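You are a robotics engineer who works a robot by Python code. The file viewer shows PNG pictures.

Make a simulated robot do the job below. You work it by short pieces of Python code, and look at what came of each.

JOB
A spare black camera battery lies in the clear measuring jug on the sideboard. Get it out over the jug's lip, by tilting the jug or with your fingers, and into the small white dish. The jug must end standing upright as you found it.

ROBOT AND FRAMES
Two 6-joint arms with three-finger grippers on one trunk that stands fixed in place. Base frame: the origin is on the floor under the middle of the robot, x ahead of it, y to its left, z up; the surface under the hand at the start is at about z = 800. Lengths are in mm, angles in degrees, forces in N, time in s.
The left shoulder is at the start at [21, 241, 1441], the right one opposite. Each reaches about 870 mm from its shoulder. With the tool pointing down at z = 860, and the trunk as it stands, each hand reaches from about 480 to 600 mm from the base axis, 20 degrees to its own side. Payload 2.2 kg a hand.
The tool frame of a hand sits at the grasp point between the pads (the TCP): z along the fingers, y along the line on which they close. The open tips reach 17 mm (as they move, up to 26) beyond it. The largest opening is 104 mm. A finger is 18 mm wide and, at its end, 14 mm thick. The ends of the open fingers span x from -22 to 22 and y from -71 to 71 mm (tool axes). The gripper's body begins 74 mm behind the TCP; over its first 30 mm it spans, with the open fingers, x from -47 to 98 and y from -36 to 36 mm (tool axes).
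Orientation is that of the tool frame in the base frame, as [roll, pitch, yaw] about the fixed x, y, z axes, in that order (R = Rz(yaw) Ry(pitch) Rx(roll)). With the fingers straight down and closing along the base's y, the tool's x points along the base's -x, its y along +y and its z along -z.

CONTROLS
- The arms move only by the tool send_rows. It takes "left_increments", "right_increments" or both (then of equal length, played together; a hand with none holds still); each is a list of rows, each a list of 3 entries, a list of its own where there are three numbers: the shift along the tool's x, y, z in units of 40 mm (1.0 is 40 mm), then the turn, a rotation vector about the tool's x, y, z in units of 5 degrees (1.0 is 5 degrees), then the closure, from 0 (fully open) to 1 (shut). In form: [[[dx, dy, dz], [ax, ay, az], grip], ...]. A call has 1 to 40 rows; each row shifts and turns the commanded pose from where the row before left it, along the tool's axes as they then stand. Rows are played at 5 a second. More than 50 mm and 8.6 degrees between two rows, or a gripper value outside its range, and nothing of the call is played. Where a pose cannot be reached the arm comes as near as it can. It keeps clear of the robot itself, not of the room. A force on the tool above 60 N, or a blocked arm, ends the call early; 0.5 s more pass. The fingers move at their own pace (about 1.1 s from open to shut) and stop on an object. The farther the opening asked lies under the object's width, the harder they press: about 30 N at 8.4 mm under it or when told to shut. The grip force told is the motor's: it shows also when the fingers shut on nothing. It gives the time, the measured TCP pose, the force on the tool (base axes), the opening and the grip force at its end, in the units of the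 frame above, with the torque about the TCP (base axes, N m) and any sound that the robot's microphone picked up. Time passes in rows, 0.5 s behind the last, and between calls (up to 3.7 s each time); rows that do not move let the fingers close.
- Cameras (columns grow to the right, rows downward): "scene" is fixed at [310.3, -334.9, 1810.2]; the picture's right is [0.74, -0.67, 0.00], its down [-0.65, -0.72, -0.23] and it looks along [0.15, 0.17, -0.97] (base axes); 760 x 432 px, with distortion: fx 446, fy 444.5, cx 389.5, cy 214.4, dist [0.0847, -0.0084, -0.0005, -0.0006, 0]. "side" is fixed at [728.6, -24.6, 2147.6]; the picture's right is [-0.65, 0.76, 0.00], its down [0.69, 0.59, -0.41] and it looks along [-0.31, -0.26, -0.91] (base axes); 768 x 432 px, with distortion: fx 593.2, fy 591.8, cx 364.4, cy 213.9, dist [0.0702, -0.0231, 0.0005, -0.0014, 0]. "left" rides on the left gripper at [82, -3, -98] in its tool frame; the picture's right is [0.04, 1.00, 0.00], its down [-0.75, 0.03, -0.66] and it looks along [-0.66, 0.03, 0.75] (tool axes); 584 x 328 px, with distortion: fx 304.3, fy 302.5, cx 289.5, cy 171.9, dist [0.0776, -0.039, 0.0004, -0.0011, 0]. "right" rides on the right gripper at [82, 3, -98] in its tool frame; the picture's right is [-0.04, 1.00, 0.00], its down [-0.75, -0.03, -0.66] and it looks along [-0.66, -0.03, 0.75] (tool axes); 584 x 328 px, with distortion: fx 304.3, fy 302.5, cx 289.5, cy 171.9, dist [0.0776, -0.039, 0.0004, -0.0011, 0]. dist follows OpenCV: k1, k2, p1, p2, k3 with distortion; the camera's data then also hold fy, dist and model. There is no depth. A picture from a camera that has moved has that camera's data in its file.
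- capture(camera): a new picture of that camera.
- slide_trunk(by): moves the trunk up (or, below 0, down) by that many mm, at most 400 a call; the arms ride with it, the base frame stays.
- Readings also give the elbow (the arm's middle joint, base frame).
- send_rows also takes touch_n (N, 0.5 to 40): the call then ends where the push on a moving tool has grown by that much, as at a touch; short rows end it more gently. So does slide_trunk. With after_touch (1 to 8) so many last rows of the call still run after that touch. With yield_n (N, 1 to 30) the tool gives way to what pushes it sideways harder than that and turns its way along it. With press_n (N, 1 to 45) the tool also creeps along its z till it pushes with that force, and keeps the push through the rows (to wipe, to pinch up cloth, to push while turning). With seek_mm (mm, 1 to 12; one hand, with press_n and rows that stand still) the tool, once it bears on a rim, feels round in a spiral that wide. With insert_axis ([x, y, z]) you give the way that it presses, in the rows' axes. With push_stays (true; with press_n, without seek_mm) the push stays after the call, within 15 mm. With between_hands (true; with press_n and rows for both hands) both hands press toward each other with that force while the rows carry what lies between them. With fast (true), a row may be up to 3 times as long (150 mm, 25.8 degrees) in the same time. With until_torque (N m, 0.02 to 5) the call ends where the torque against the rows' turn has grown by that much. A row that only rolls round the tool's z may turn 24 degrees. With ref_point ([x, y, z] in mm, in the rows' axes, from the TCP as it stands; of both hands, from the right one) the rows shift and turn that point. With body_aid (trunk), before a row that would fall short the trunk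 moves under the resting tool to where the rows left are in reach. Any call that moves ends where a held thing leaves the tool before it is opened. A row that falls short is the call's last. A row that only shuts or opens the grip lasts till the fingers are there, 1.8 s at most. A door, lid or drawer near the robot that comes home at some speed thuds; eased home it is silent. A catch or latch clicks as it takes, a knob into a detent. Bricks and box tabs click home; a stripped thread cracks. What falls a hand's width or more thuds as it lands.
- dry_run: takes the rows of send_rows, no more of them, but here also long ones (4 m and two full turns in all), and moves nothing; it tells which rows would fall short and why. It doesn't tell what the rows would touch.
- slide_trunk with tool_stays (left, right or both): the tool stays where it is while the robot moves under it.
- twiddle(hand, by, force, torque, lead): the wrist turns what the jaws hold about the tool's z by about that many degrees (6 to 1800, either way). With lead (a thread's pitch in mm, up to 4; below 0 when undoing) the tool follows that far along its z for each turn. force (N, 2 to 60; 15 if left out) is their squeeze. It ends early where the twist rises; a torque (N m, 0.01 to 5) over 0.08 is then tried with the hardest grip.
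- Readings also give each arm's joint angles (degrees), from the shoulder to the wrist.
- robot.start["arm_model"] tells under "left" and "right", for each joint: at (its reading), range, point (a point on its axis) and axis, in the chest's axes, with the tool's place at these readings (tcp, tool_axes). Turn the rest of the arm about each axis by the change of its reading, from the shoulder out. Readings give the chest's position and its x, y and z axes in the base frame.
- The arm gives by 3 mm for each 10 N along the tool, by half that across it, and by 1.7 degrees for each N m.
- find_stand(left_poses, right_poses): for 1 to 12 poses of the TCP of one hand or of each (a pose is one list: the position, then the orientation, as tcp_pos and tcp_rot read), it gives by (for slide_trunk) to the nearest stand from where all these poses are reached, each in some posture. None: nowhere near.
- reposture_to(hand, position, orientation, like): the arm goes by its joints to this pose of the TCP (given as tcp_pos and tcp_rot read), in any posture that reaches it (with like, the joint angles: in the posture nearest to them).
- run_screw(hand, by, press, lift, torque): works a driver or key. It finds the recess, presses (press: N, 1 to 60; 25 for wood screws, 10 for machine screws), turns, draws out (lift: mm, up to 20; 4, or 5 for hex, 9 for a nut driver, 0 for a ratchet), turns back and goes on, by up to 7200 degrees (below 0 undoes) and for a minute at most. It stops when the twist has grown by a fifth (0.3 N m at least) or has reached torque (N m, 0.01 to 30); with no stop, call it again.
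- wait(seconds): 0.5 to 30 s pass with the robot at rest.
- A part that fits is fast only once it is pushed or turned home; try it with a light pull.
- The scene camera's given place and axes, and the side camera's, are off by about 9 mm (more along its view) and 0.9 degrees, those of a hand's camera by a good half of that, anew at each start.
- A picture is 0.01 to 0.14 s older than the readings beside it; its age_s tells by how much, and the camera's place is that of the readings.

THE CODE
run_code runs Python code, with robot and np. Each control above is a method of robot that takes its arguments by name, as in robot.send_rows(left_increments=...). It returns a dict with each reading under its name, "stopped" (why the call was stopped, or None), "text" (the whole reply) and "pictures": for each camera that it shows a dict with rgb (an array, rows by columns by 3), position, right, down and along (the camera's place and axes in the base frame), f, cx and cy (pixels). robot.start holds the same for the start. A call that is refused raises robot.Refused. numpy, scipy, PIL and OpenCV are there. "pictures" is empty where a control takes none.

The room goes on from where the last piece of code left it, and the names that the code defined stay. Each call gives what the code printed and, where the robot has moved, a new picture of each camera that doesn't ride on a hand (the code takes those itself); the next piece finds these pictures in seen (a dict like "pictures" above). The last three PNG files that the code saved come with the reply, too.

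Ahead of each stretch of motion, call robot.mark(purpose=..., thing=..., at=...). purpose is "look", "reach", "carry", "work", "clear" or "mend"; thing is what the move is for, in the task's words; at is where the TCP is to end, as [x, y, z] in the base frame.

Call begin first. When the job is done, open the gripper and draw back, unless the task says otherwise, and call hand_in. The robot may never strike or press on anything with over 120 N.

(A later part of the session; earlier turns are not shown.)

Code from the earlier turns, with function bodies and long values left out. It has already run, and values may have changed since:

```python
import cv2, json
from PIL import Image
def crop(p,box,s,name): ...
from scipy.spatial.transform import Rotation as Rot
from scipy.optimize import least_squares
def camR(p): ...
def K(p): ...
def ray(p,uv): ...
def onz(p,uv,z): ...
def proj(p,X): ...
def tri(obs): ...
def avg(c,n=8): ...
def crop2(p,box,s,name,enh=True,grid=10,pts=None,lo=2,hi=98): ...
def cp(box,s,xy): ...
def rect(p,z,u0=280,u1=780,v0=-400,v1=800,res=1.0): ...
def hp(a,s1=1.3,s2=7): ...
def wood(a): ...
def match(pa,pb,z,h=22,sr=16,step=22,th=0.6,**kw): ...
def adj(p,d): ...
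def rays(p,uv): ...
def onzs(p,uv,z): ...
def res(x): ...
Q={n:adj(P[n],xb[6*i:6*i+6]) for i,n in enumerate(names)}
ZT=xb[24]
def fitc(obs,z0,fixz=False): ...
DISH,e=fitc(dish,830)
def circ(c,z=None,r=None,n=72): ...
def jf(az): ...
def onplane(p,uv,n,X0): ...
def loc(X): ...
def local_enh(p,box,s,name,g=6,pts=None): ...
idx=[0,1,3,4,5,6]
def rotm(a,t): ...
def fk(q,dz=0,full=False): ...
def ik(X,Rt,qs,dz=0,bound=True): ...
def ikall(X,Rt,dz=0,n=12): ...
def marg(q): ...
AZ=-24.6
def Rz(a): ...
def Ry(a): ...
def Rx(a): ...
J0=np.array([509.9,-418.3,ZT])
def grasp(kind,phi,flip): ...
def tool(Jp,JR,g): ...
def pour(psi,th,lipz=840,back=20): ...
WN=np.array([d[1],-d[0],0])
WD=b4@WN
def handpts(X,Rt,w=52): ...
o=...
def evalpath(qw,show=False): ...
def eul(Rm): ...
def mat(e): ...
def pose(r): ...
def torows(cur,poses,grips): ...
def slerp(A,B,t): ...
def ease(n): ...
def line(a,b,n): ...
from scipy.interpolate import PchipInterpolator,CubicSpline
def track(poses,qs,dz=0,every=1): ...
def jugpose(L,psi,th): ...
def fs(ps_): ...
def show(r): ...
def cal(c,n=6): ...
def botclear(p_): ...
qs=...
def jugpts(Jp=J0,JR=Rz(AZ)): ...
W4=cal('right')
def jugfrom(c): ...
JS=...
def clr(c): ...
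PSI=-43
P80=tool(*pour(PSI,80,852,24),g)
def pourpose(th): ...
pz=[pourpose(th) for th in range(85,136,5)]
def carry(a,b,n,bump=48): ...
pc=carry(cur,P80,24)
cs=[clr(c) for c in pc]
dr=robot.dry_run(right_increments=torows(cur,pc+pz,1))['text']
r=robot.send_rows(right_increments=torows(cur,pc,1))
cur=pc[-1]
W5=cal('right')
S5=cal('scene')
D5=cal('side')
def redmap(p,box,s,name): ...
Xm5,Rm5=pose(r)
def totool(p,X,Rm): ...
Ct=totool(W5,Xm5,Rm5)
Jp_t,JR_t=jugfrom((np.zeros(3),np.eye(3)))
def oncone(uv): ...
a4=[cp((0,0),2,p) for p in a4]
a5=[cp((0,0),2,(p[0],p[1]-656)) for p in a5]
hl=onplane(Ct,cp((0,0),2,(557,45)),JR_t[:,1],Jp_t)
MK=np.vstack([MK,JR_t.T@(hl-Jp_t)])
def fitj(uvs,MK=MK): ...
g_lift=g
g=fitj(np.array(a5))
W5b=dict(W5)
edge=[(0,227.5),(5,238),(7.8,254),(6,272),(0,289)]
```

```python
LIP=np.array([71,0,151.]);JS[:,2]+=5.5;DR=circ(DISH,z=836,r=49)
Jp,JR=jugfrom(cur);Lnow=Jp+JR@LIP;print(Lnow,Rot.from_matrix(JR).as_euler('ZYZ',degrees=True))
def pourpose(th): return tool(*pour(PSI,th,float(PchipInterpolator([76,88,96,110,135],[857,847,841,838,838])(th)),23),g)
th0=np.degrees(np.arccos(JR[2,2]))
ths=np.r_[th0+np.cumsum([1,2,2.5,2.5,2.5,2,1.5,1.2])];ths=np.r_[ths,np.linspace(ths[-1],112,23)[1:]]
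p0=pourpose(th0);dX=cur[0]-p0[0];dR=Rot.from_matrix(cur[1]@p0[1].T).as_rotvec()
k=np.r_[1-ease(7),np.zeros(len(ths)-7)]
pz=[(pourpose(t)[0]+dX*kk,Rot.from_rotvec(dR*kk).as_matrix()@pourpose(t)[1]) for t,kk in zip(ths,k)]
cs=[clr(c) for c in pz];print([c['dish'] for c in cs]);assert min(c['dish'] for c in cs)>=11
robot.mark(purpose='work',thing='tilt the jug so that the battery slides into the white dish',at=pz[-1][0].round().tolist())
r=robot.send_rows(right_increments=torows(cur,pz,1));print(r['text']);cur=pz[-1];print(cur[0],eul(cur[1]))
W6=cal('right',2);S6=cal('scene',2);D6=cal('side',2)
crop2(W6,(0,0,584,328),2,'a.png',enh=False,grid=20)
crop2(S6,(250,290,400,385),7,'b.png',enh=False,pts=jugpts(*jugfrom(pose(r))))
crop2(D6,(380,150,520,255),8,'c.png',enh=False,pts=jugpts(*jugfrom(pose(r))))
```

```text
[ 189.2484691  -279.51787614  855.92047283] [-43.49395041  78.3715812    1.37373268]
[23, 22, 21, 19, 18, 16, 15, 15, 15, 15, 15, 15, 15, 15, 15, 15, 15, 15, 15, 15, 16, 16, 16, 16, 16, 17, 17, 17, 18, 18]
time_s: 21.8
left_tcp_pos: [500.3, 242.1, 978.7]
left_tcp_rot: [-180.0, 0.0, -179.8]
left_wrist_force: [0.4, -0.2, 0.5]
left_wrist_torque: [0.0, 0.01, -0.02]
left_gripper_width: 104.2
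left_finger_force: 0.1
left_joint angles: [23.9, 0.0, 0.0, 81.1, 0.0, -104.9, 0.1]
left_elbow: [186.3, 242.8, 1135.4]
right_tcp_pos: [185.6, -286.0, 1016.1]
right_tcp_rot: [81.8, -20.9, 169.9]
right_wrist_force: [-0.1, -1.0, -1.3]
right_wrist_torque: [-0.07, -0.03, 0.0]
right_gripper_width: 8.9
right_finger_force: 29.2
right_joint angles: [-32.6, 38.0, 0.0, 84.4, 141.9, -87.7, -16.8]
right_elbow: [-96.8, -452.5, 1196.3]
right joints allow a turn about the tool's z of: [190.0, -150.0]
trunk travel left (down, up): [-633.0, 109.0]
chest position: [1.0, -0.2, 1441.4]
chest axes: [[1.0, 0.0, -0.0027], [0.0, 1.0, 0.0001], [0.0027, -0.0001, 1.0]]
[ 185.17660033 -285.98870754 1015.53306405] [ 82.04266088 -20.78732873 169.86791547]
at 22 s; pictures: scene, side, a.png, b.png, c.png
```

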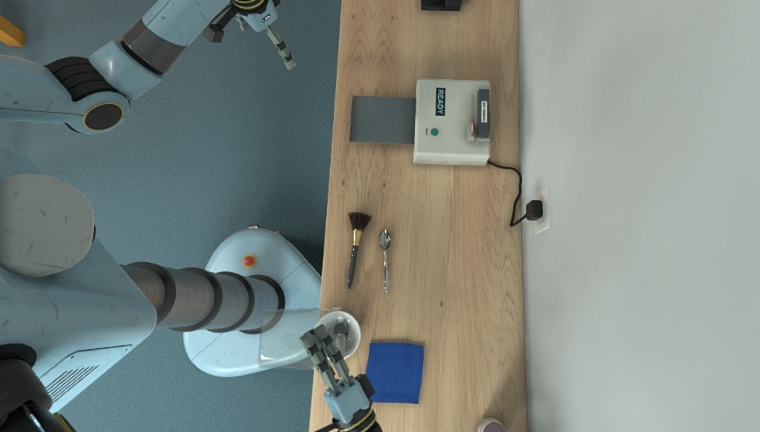

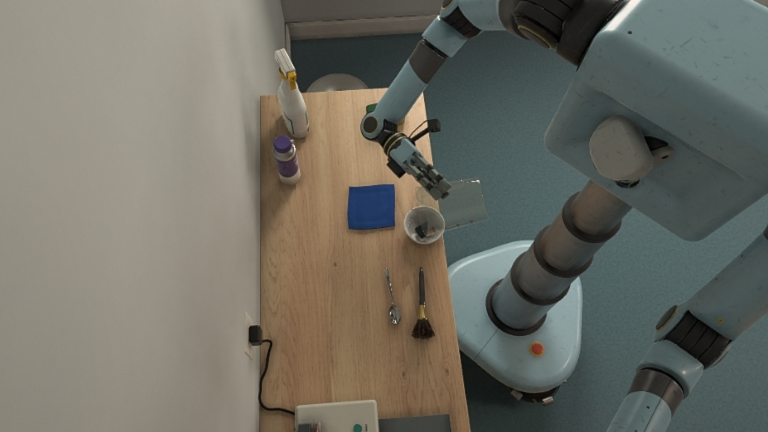

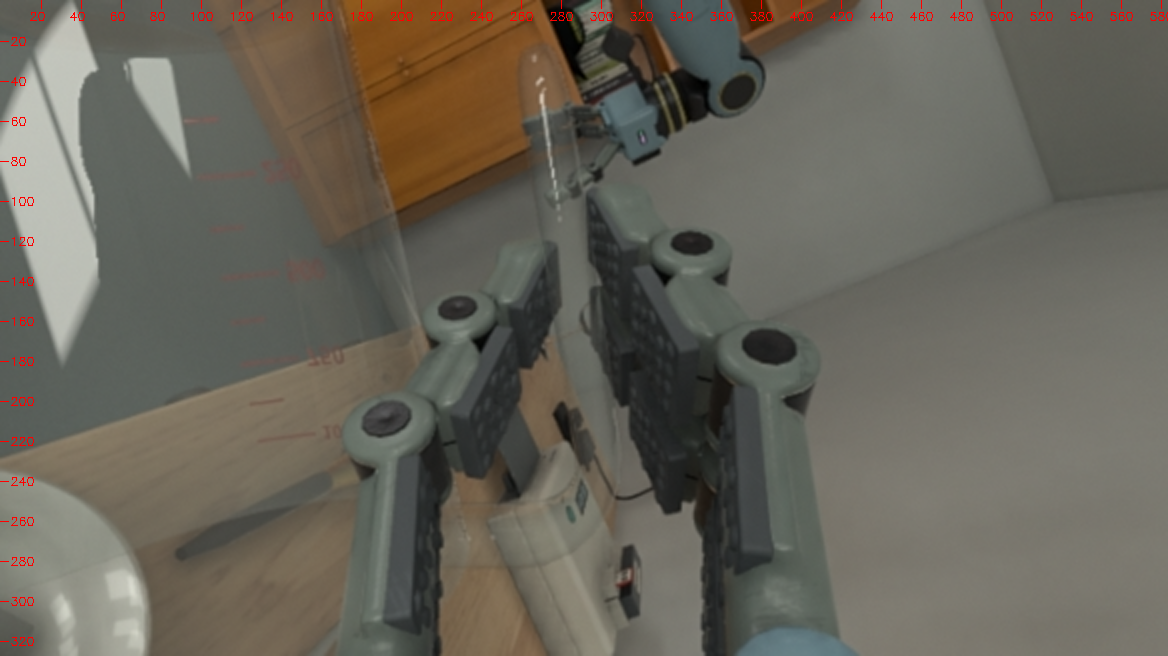

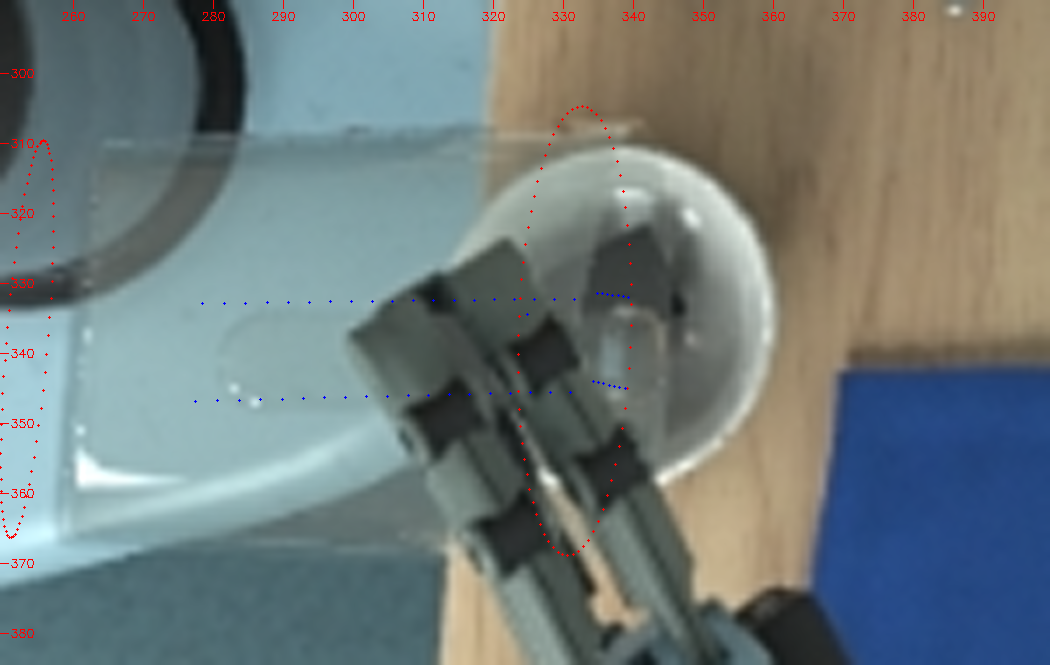

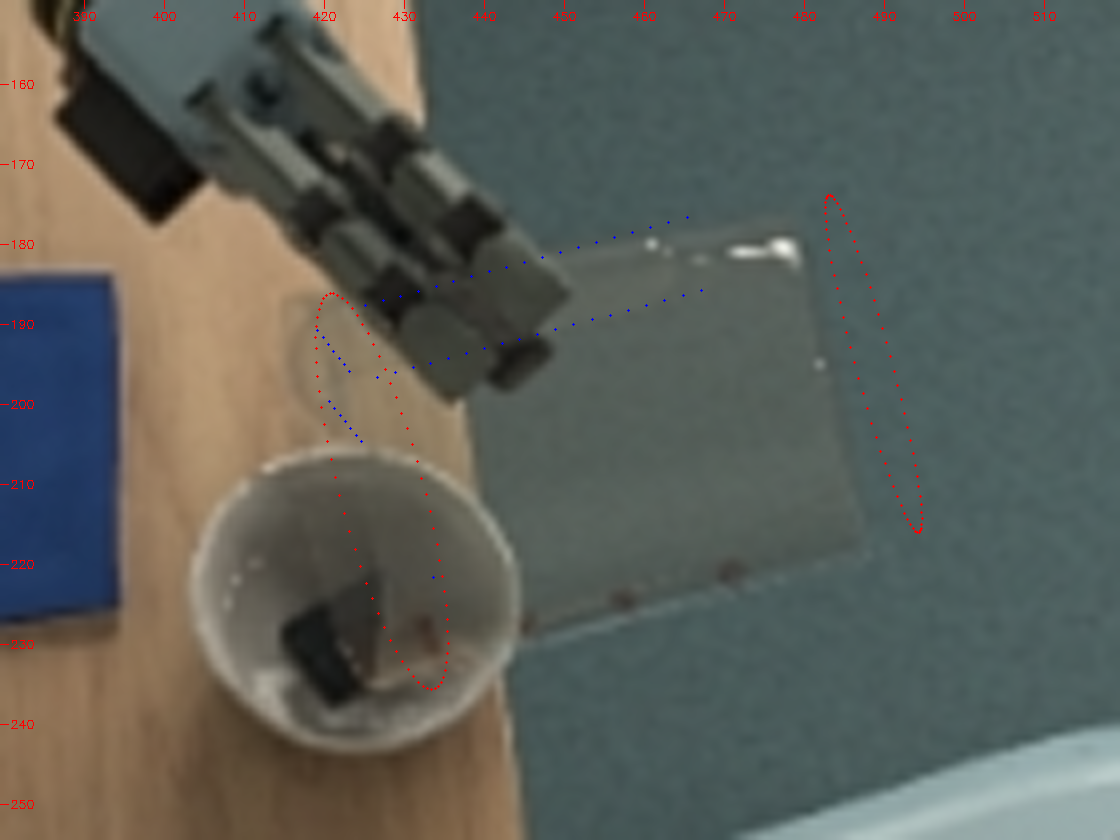

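```python
W6=cal('right');S6=cal('scene');D6=cal('side');Xm6,Rm6=pose(r)
g5=g
a6=[(252,174),(280,171),(278,273),(306,271),(298,359),(326,357),(315,435),(260,441),(240,364),(222,278),(538,46)]
g=fitj(np.array([cp((0,0),2,p) for p in a6]));print(clr((Xm6,Rm6)))
crop2(S6,(305,300,370,365),15,'b.png',lo=1,hi=85,pts=jugpts(*jugfrom((Xm6,Rm6))))
crop2(D6,(398,195,452,250),18,'c.png',lo=0.5,hi=90,pts=jugpts(*jugfrom((Xm6,Rm6))))
crop2(W6,(0,200,200,328),5,'a.png',enh=False,pts=[(circ(DISH,z=833,n=200),(255,0,0))])
```

```text
rot in jug axes [ 0.76 -5.35  0.79] [0.2 0.9 0. ] 1.4
{'tilt': 108, 'lip': [188.0, -284.0, 839.0], 'zmin': 839, 'dish': 24, 'col': 210, 'wall': 376, 'hand': 951}
at 22 s; pictures: b.png, c.png, a.png
```

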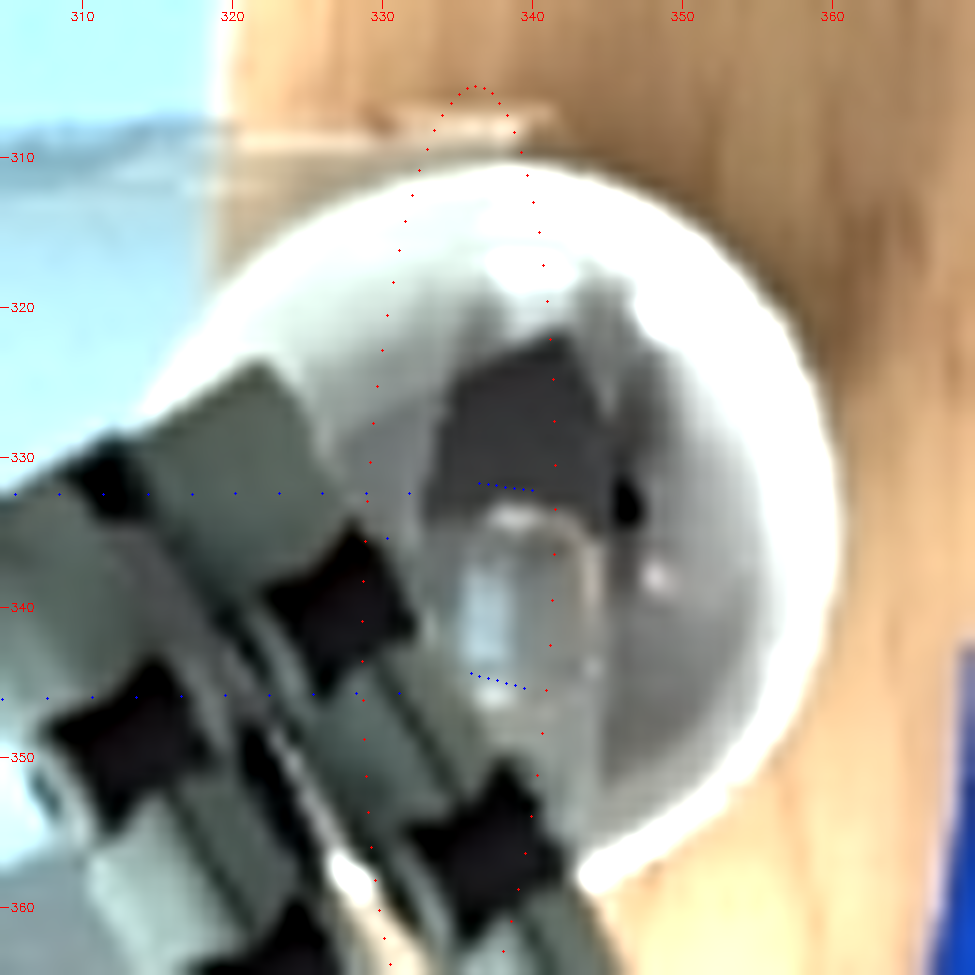

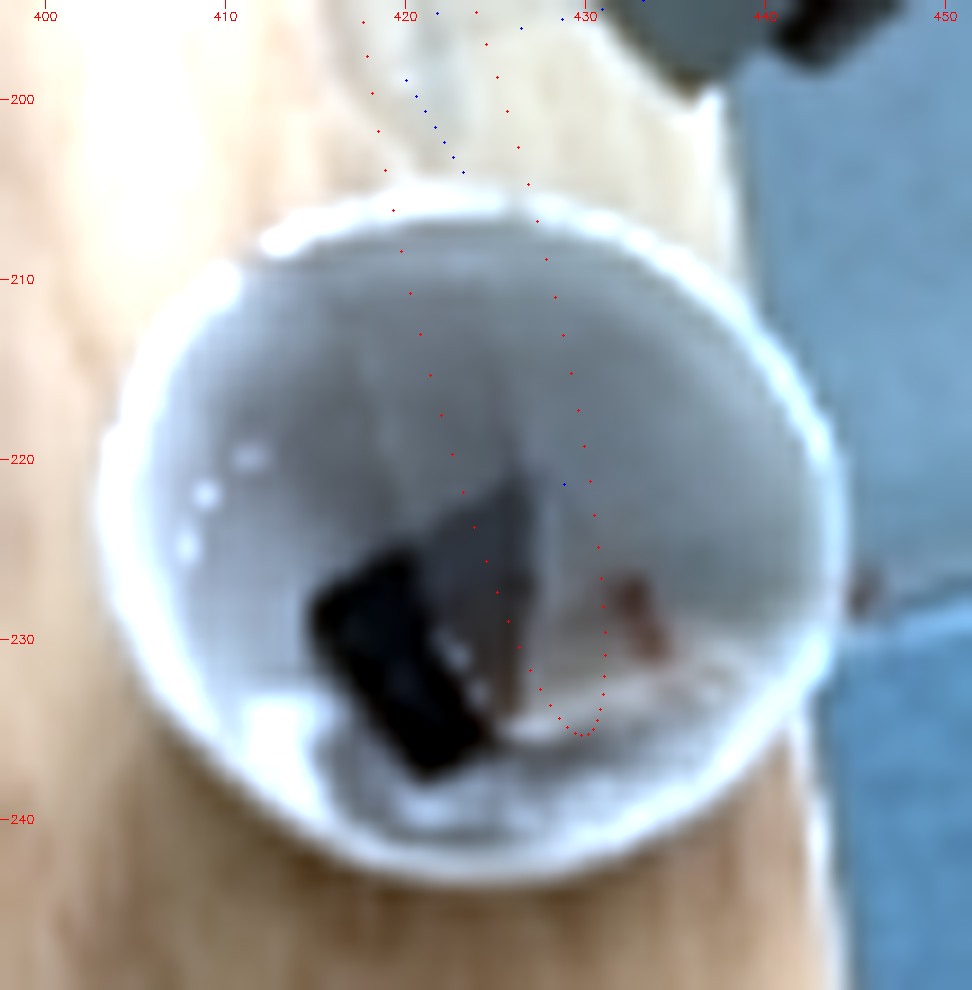

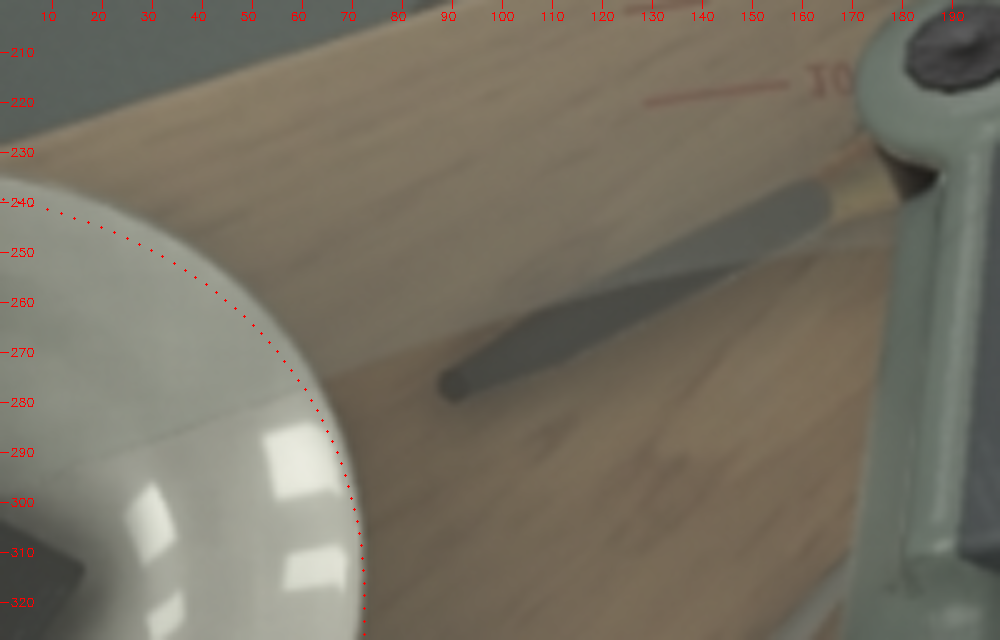

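```python
print('battery corner',tri([(W6,(16.5,313.5)),(S6,(342,321.5))]))
g6=g
g=g_lift
Pset=tool(J0,Rz(AZ),g_lift);Pab=(Pset[0]+[0,0,20],Pset[1])
def back(a,b,n,bump):
    out=[]
    for t in ease(n):
        x=a[0]+(b[0]-a[0])*(t+0.12*np.sin(np.pi*t)*(2*t-1)); x[2]=a[0][2]+(b[0][2]-a[0][2])*t+bump*np.sin(np.pi*t)
        out.append((x,slerp(a[1],b[1],t+0.1*np.sin(np.pi*t))))
    return out
pb=back(cur,Pab,26,58)
for g in (g6,g_lift):
    cs=[clr(c) for c in pb];print([c['dish'] for c in cs]);print([c['zmin'] for c in cs]);print([c['wall'] for c in cs]);print([c['lip'] for c in cs[:8]])
qs=np.array(r['right_joint angles'])[idx];o=[]
for x,r_ in pb+[Pset]:
    qs,e=ik(x,r_,qs);pt=fk(qs,0,True)[2];o.append((round(botclear(pt[4])),round(WD-pt[4]@WN),round(marg(qs))))
print(o)
rows=torows(cur,pb,1);print(max(np.linalg.norm(k[1])*5 for k in rows),robot.dry_run(right_increments=rows)['text'])
```

```text
battery corner (array([ 221.7, -276.2,  818. ]), [[0.4, 4.1], [-1.0, -0.4]])
[25, 29, 29, 23, 16, 29, 36, 34, 29, 26, 45, 71, 90, 104, 121, 139, 157, 175, 191, 205, 217, 227, 233, 237, 239, 240]
[839, 840, 843, 846, 852, 860, 870, 867, 863, 861, 859, 859, 859, 859, 858, 856, 854, 851, 848, 844, 841, 837, 832, 827, 825, 824]
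[375, 372, 366, 358, 348, 332, 309, 282, 253, 224, 196, 169, 145, 123, 104, 88, 74, 63, 55, 49, 44, 41, 39, 38, 37, 37]
[[190.0, -286.0, 839.0], [197.0, -290.0, 840.0], [208.0, -297.0, 843.0], [223.0, -305.0, 846.0], [241.0, -315.0, 852.0], [263.0, -327.0, 860.0], [287.0, -339.0, 870.0], [313.0, -352.0, 882.0]]
code24:15: RuntimeWarning: invalid value encountered in arccos
  return dict(tilt=round(np.degrees(np.arccos(JR[2,2]))),lip=(Jp+JR@LIP).round().tolist(),zmin=round(X[:,2].min()),dish=round(np.linalg.norm(X[:,None]-DR[None],axis=2).min()),col=round(np.hypot(X[:,0],X[:,1]).min()),wall=round(WD-(X@WN).max()),hand=round(handpts(*c,8)[:,2].min()))
Traceback (most recent call last):
  File "code30", line 14, in <module>
    cs=[clr(c) for c in pb];print([c['dish'] for c in cs]);print([c['zmin'] for c in cs]);print([c['wall'] for c in cs]);print([c['lip'] for c in cs[:8]])
        ~~~^^^
  File "code24", line 15, in clr
    return dict(tilt=round(np.degrees(np.arccos(JR[2,2]))),lip=(Jp+JR@LIP).round().tolist(),zmin=round(X[:,2].min()),dish=round(np.linalg.norm(X[:,None]-DR[None],axis=2).min()),col=round(np.hypot(X[:,0],X[:,1]).min()),wall=round(WD-(X@WN).max()),hand=round(handpts(*c,8)[:,2].min()))
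                     ~~~~~^^^^^^^^^^^^^^^^^^^^^^^^^^^^^^^^
ValueError: cannot convert float NaN to integer
at 22 s; pictures: none, as the robot has not moved
```

```python
def clr(c):
    Jp,JR=jugfrom(c);X=Jp+JS@JR.T
    return dict(tilt=round(np.degrees(np.arccos(np.clip(JR[2,2],-1,1))),1),lip=(Jp+JR@LIP).round().tolist(),zmin=round(X[:,2].min()),dish=round(np.linalg.norm(X[:,None]-DR[None],axis=2).min()),wall=round(WD-(X@WN).max()))
def back(a,b,n,bump):
    out=[]
    for t in ease(n):
        x=a[0]+(b[0]-a[0])*(t+0.14*np.sin(np.pi*t)*(2*t-1)); x[2]=a[0][2]+(b[0][2]-a[0][2])*t+bump*np.sin(np.pi*t**0.68)
        out.append((x,slerp(a[1],b[1],t)))
    return out
pb=back(cur,Pab,26,60)
ok=True
for g in (g6,g_lift):
    cs=[clr(c) for c in pb];print([c['dish'] for c in cs]);print([c['zmin'] for c in cs]);print(min(c['wall'] for c in cs));print([c['lip'] for c in cs[:6]])
    ok&=min(c['dish'] for c in cs)>=20
qs=np.array(r['right_joint angles'])[idx];o=[]
for x,r_ in pb+[Pset]:
    qs,e=ik(x,r_,qs);pt=fk(qs,0,True)[2];o.append((round(botclear(pt[4])),round(WD-pt[4]@WN),round(marg(qs))))
o=np.array(o);print(o.min(0))
rows=torows(cur,pb,1);dr=robot.dry_run(right_increments=rows)['text'];print(max(np.linalg.norm(k[1])*5 for k in rows),dr)
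assert ok and o[:,0].min()>72 and 'every row' in dr
robot.mark(purpose='carry',thing='the measuring jug, back upright to its place',at=Pset[0].round().tolist())
r=robot.send_rows(right_increments=rows);show(r);cur=pb[-1]
W7=cal('right');S7=cal('scene');D7=cal('side')
Image.fromarray(np.vstack([W4['rgb'],W7['rgb']])).resize((1168,1312),Image.BICUBIC).save('a.png')
crop2(S7,(300,230,550,380),5,'b.png',enh=False,pts=jugpts(*jugfrom(pose(r))))
crop2(D7,(250,125,460,320),5,'c.png',enh=False,pts=jugpts(*jugfrom(pose(r))))
```

```text
[28, 36, 41, 38, 34, 40, 52, 55, 49, 39, 32, 48, 70, 87, 102, 121, 142, 162, 182, 199, 213, 224, 232, 237, 239, 240]
[843, 849, 855, 862, 868, 874, 881, 887, 883, 874, 865, 857, 849, 842, 837, 832, 829, 828, 827, 827, 828, 829, 828, 826, 824, 824]
37
[[190.0, -286.0, 843.0], [195.0, -289.0, 849.0], [204.0, -294.0, 855.0], [216.0, -301.0, 862.0], [231.0, -309.0, 868.0], [250.0, -319.0, 874.0]]
[19, 27, 37, 43, 39, 34, 42, 54, 52, 43, 30, 37, 61, 81, 96, 114, 134, 154, 174, 191, 206, 218, 227, 233, 236, 237]
[842, 847, 853, 858, 864, 869, 874, 879, 884, 876, 866, 856, 846, 838, 831, 825, 821, 818, 816, 816, 816, 817, 818, 818, 819, 819]
30
[[177.0, -276.0, 842.0], [182.0, -279.0, 847.0], [191.0, -284.0, 853.0], [203.0, -291.0, 858.0], [218.0, -299.0, 864.0], [237.0, -309.0, 869.0]]
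[ 91 133  21]
6.602154662000713 every row is in reach
Traceback (most recent call last):
  File "code31", line 21, in <module>
    assert ok and o[:,0].min()>72 and 'every row' in dr
           ^^^^^^^^^^^^^^^^^^^^^^^^^^^^^^^^^^^^^^^^^^^^
AssertionError
at 22 s; pictures: scene, side
```

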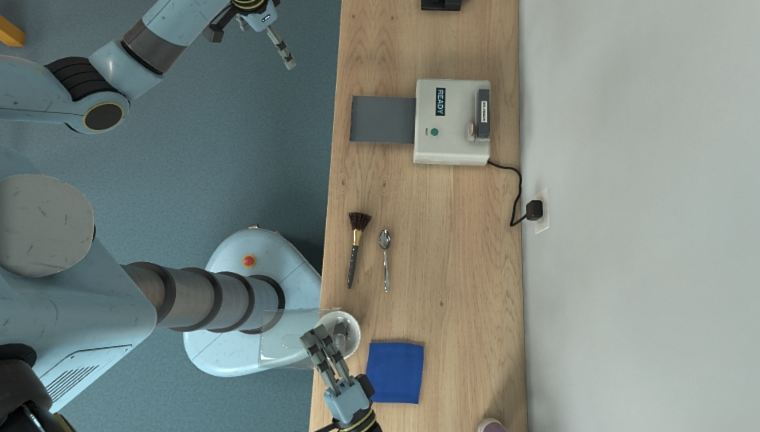

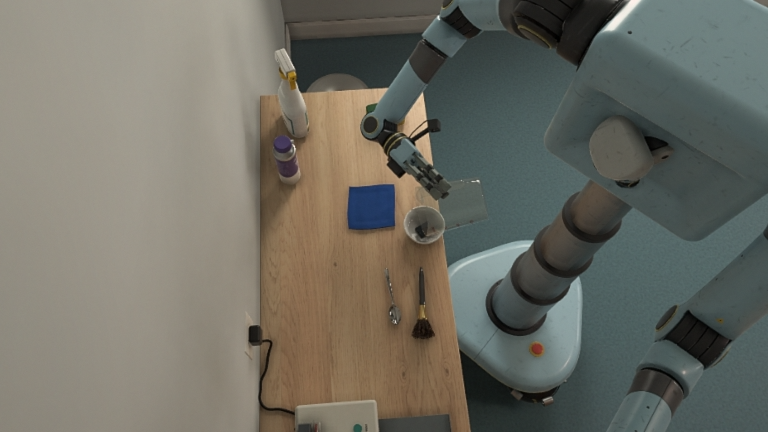

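```python
pb=[(x+[0,0,20*np.sin(np.pi*t**1.5)],r_) for (x,r_),t in zip(back(cur,Pab,26,55),ease(26))]
g=g6;cs=[clr(c) for c in pb];print([c['dish'] for c in cs]);print([c['zmin'] for c in cs])
rows=torows(cur,pb,1);dr=robot.dry_run(right_increments=rows)['text']
assert min(c['dish'] for c in cs)>=24 and 'every row' in dr
g=g_lift
robot.mark(purpose='carry',thing='the measuring jug, back upright to its place',at=Pset[0].round().tolist())
r=robot.send_rows(right_increments=rows);show(r);cur=pb[-1];print(cur[0],eul(cur[1]))
W7=cal('right');S7=cal('scene');D7=cal('side')
Image.fromarray(np.vstack([W4['rgb'],W7['rgb']])).resize((1168,1312),Image.BICUBIC).save('a.png')
crop2(S7,(300,230,550,380),5,'b.png',enh=False,pts=jugpts(*jugfrom(pose(r))))
crop2(D7,(250,125,460,320),5,'c.png',enh=False,pts=jugpts(*jugfrom(pose(r))))
```

```text
[28, 35, 40, 37, 33, 39, 53, 57, 53, 45, 40, 55, 78, 97, 112, 128, 146, 165, 183, 199, 213, 225, 232, 237, 239, 240]
[843, 848, 854, 860, 867, 874, 881, 889, 887, 880, 874, 868, 862, 857, 853, 849, 845, 842, 840, 837, 836, 834, 831, 827, 825, 824]
{'stopped': None, 'time_s': 27.8, 'right_tcp_pos': [418.3, -381.5, 907.9], 'right_tcp_rot': [-177.3, 59.9, -115.4], 'right_wrist_force': [-0.7, 0.0, -1.4], 'right_wrist_torque': [0.04, 0.16, -0.01], 'right_gripper_width': 8.9, 'right_finger_force': 29.8, 'right_joint angles': [3.7, 34.1, 0.0, 58.0, 101.9, -70.9, -107.4], 'right_elbow': [69.5, -433.1, 1159.5], "right joints allow a turn about the tool's z of": [280.0, -60.0], 'chest position': [1.4, -0.2, 1441.4]}
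[ 419.18753086 -381.63054726  907.4987664 ] [-176.40354606   59.95106763 -114.48589143]
at 28 s; pictures: scene, side, a.png, b.png, c.png
```

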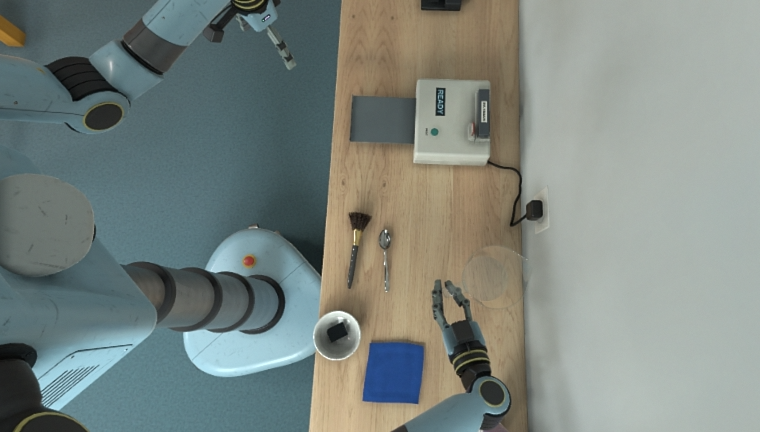

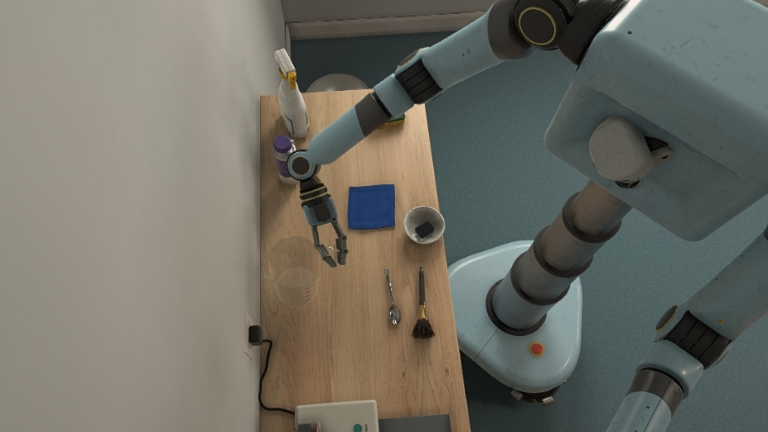

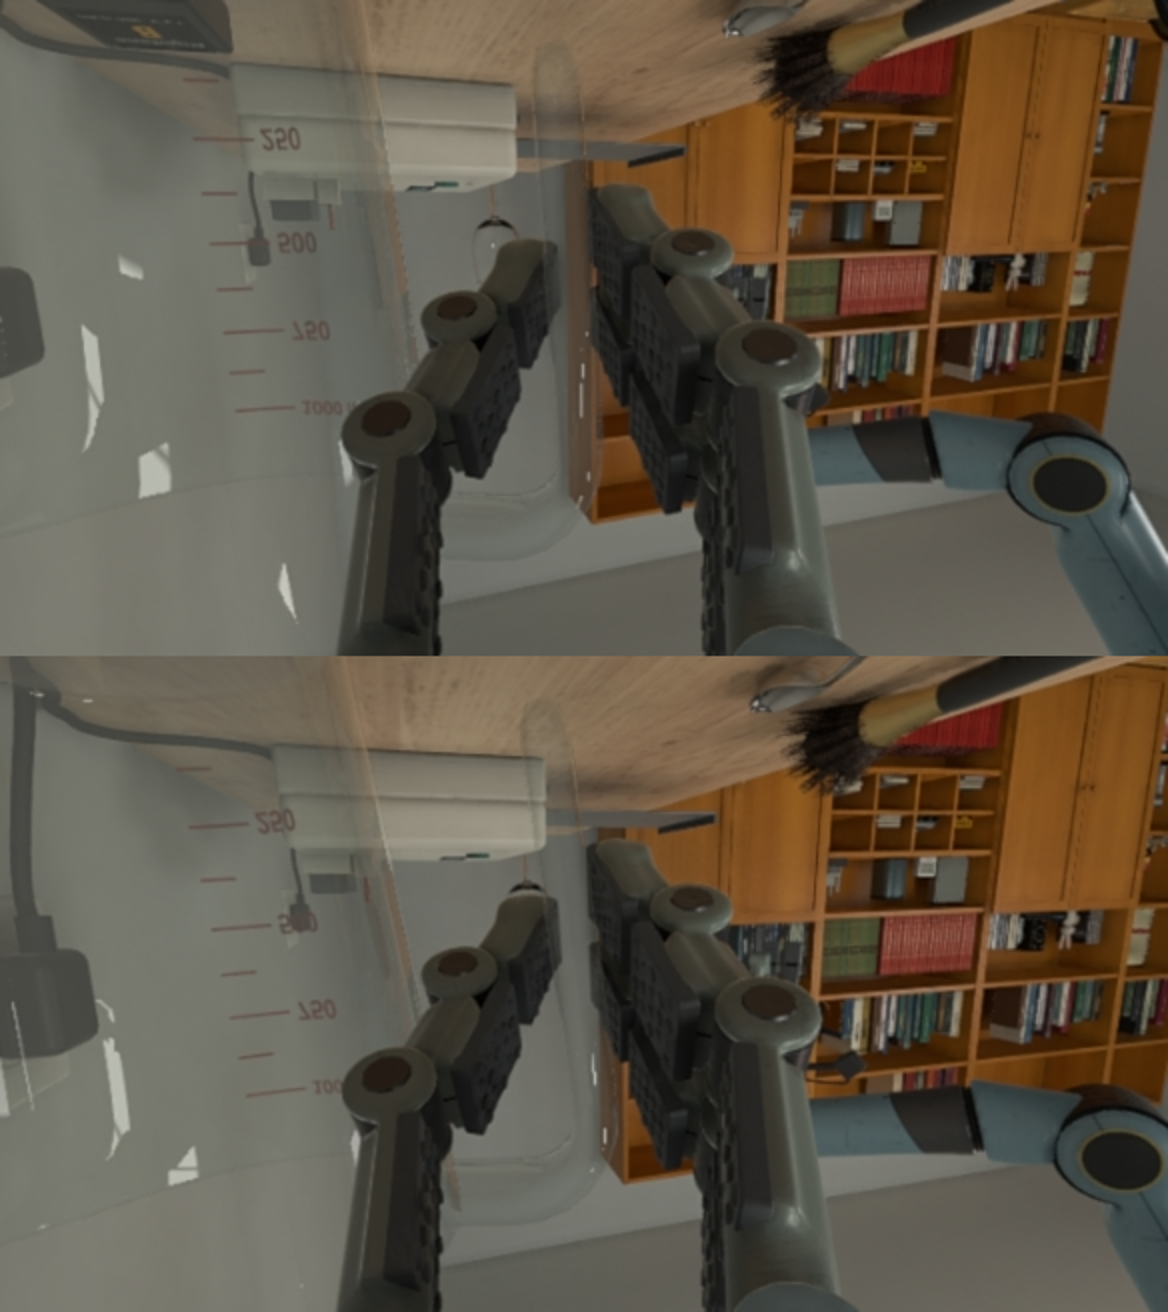

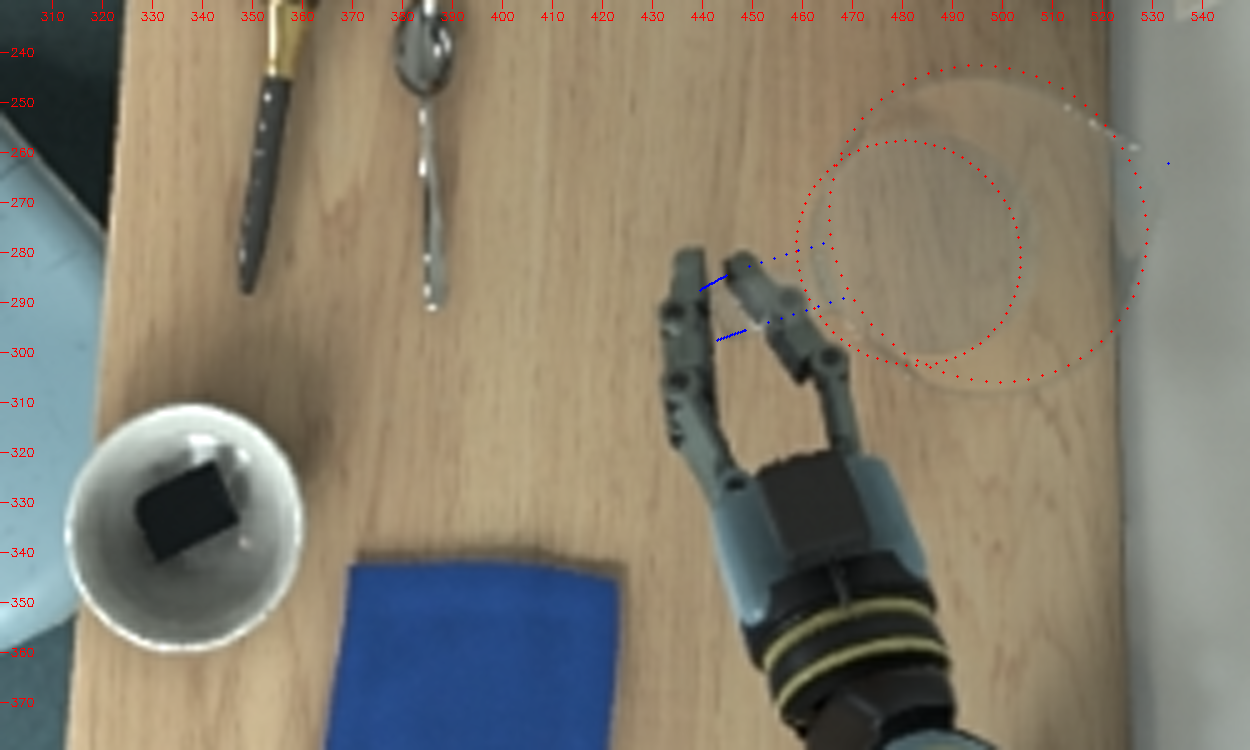

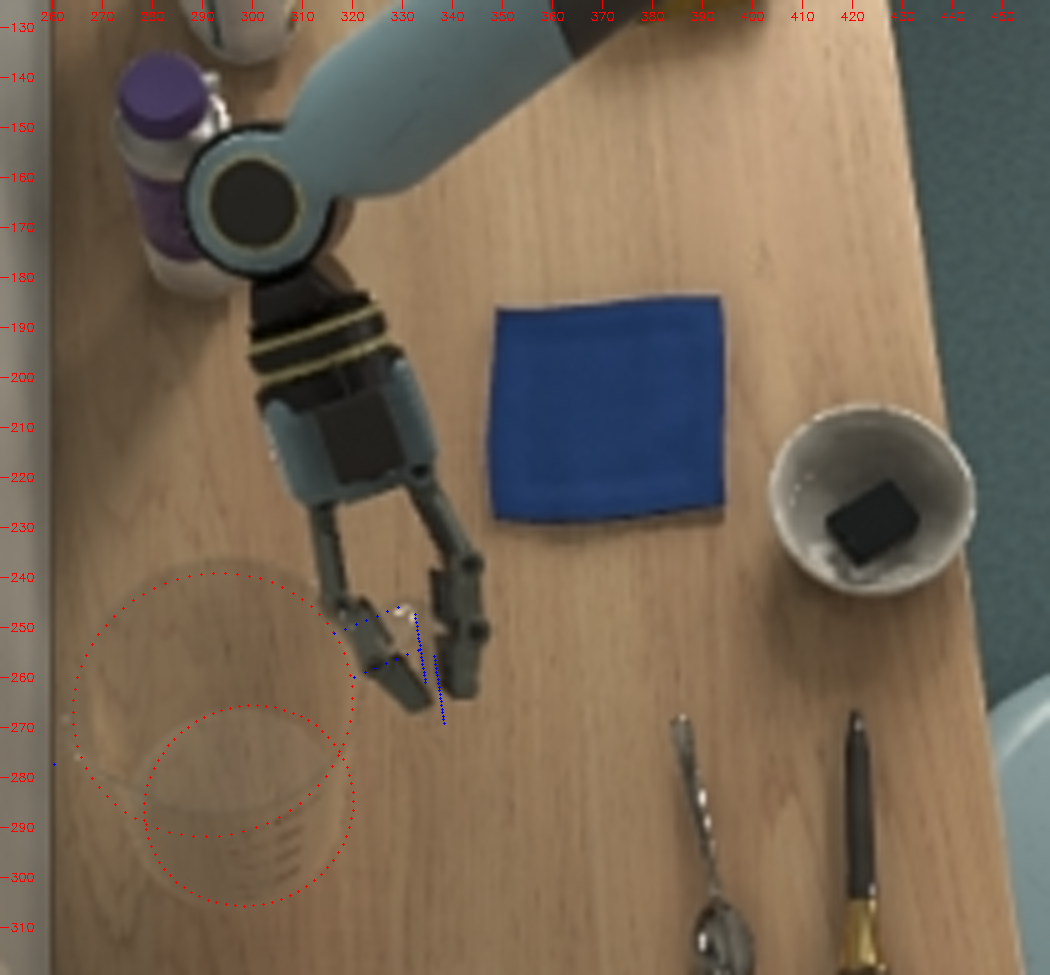

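```python
a7=[(248,824),(275,822),(270,925),(298,923),(289,1012),(317,1010),(305,1088),(247,1096),(231,1018),(212,930),(545,702)]
g=fitj(np.array([cp((0,0),2,(p[0],p[1]-656)) for p in a7]));print(clr(pose(r)))
Pset=tool(J0,Rz(AZ),g);print(Pset[0],eul(Pset[1]))
pl=line(cur,(Pset[0]+[0,0,5],Pset[1]),6)+[(Pset[0]+[0,0,z],Pset[1]) for z in (3.5,2,0.5,-1,-2.5,-4)]
print([clr(c)['zmin']-5.5 for c in pl])
qs=np.array(r['right_joint angles'])[idx];qs,e=ik(*pl[-1],qs);print(botclear(fk(qs,0,True)[2][4]));assert botclear(fk(qs,0,True)[2][4])>72
robot.mark(purpose='carry',thing='the measuring jug, back upright to its place',at=Pset[0].round().tolist())
r=robot.send_rows(right_increments=torows(cur,pl,1),touch_n=2.5);show(r)
W8=cal('right');S8=cal('scene');D8=cal('side')
Image.fromarray(np.vstack([W7['rgb'],W8['rgb']])).resize((1168,1312),Image.BICUBIC).save('a.png')
LIP=np.array([71,0,145.5])
crop2(S8,(410,235,540,340),7,'b.png',enh=False,pts=jugpts())
crop2(D8,(250,210,360,320),8,'c.png',enh=False,pts=jugpts())
```

```text
rot in jug axes [ 1.21 -4.25 -0.59] [0.1 1.  0.1] 1.4
{'tilt': np.float64(4.0), 'lip': [567.0, -448.0, 976.0], 'zmin': 822, 'dish': 238, 'wall': 35}
[ 420.79245551 -382.24986086  887.89434849] [ 175.41940484   58.50619536 -120.92339226]
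[815.5, 812.5, 807.5, 803.5, 800.5, 798.5, 797.5, 795.5, 794.5, 792.5, 791.5, 789.5]
92.24867208025408
{'stopped': "stopped in row 12 (right hand): the force on the tool changed by as much as was asked; the commanded pose now lies on the row's line, as far along as the tool got", 'time_s': 30.9, 'right_tcp_pos': [420.8, -383.1, 888.0], 'right_tcp_rot': [175.2, 58.5, -121.4], 'right_wrist_force': [-0.1, 0.5, -2.0], 'right_wrist_torque': [0.05, 0.13, -0.03], 'right_gripper_width': 8.9, 'right_finger_force': 29.9, 'right_joint angles': [8.9, 32.0, 0.0, 49.0, 97.9, -74.5, -108.2], 'right_elbow': [96.4, -423.4, 1158.2], "right joints allow a turn about the tool's z of": [280.0, -60.0], 'chest position': [1.2, -0.2, 1441.4]}
at 31 s; pictures: scene, side, a.png, b.png, c.png
```

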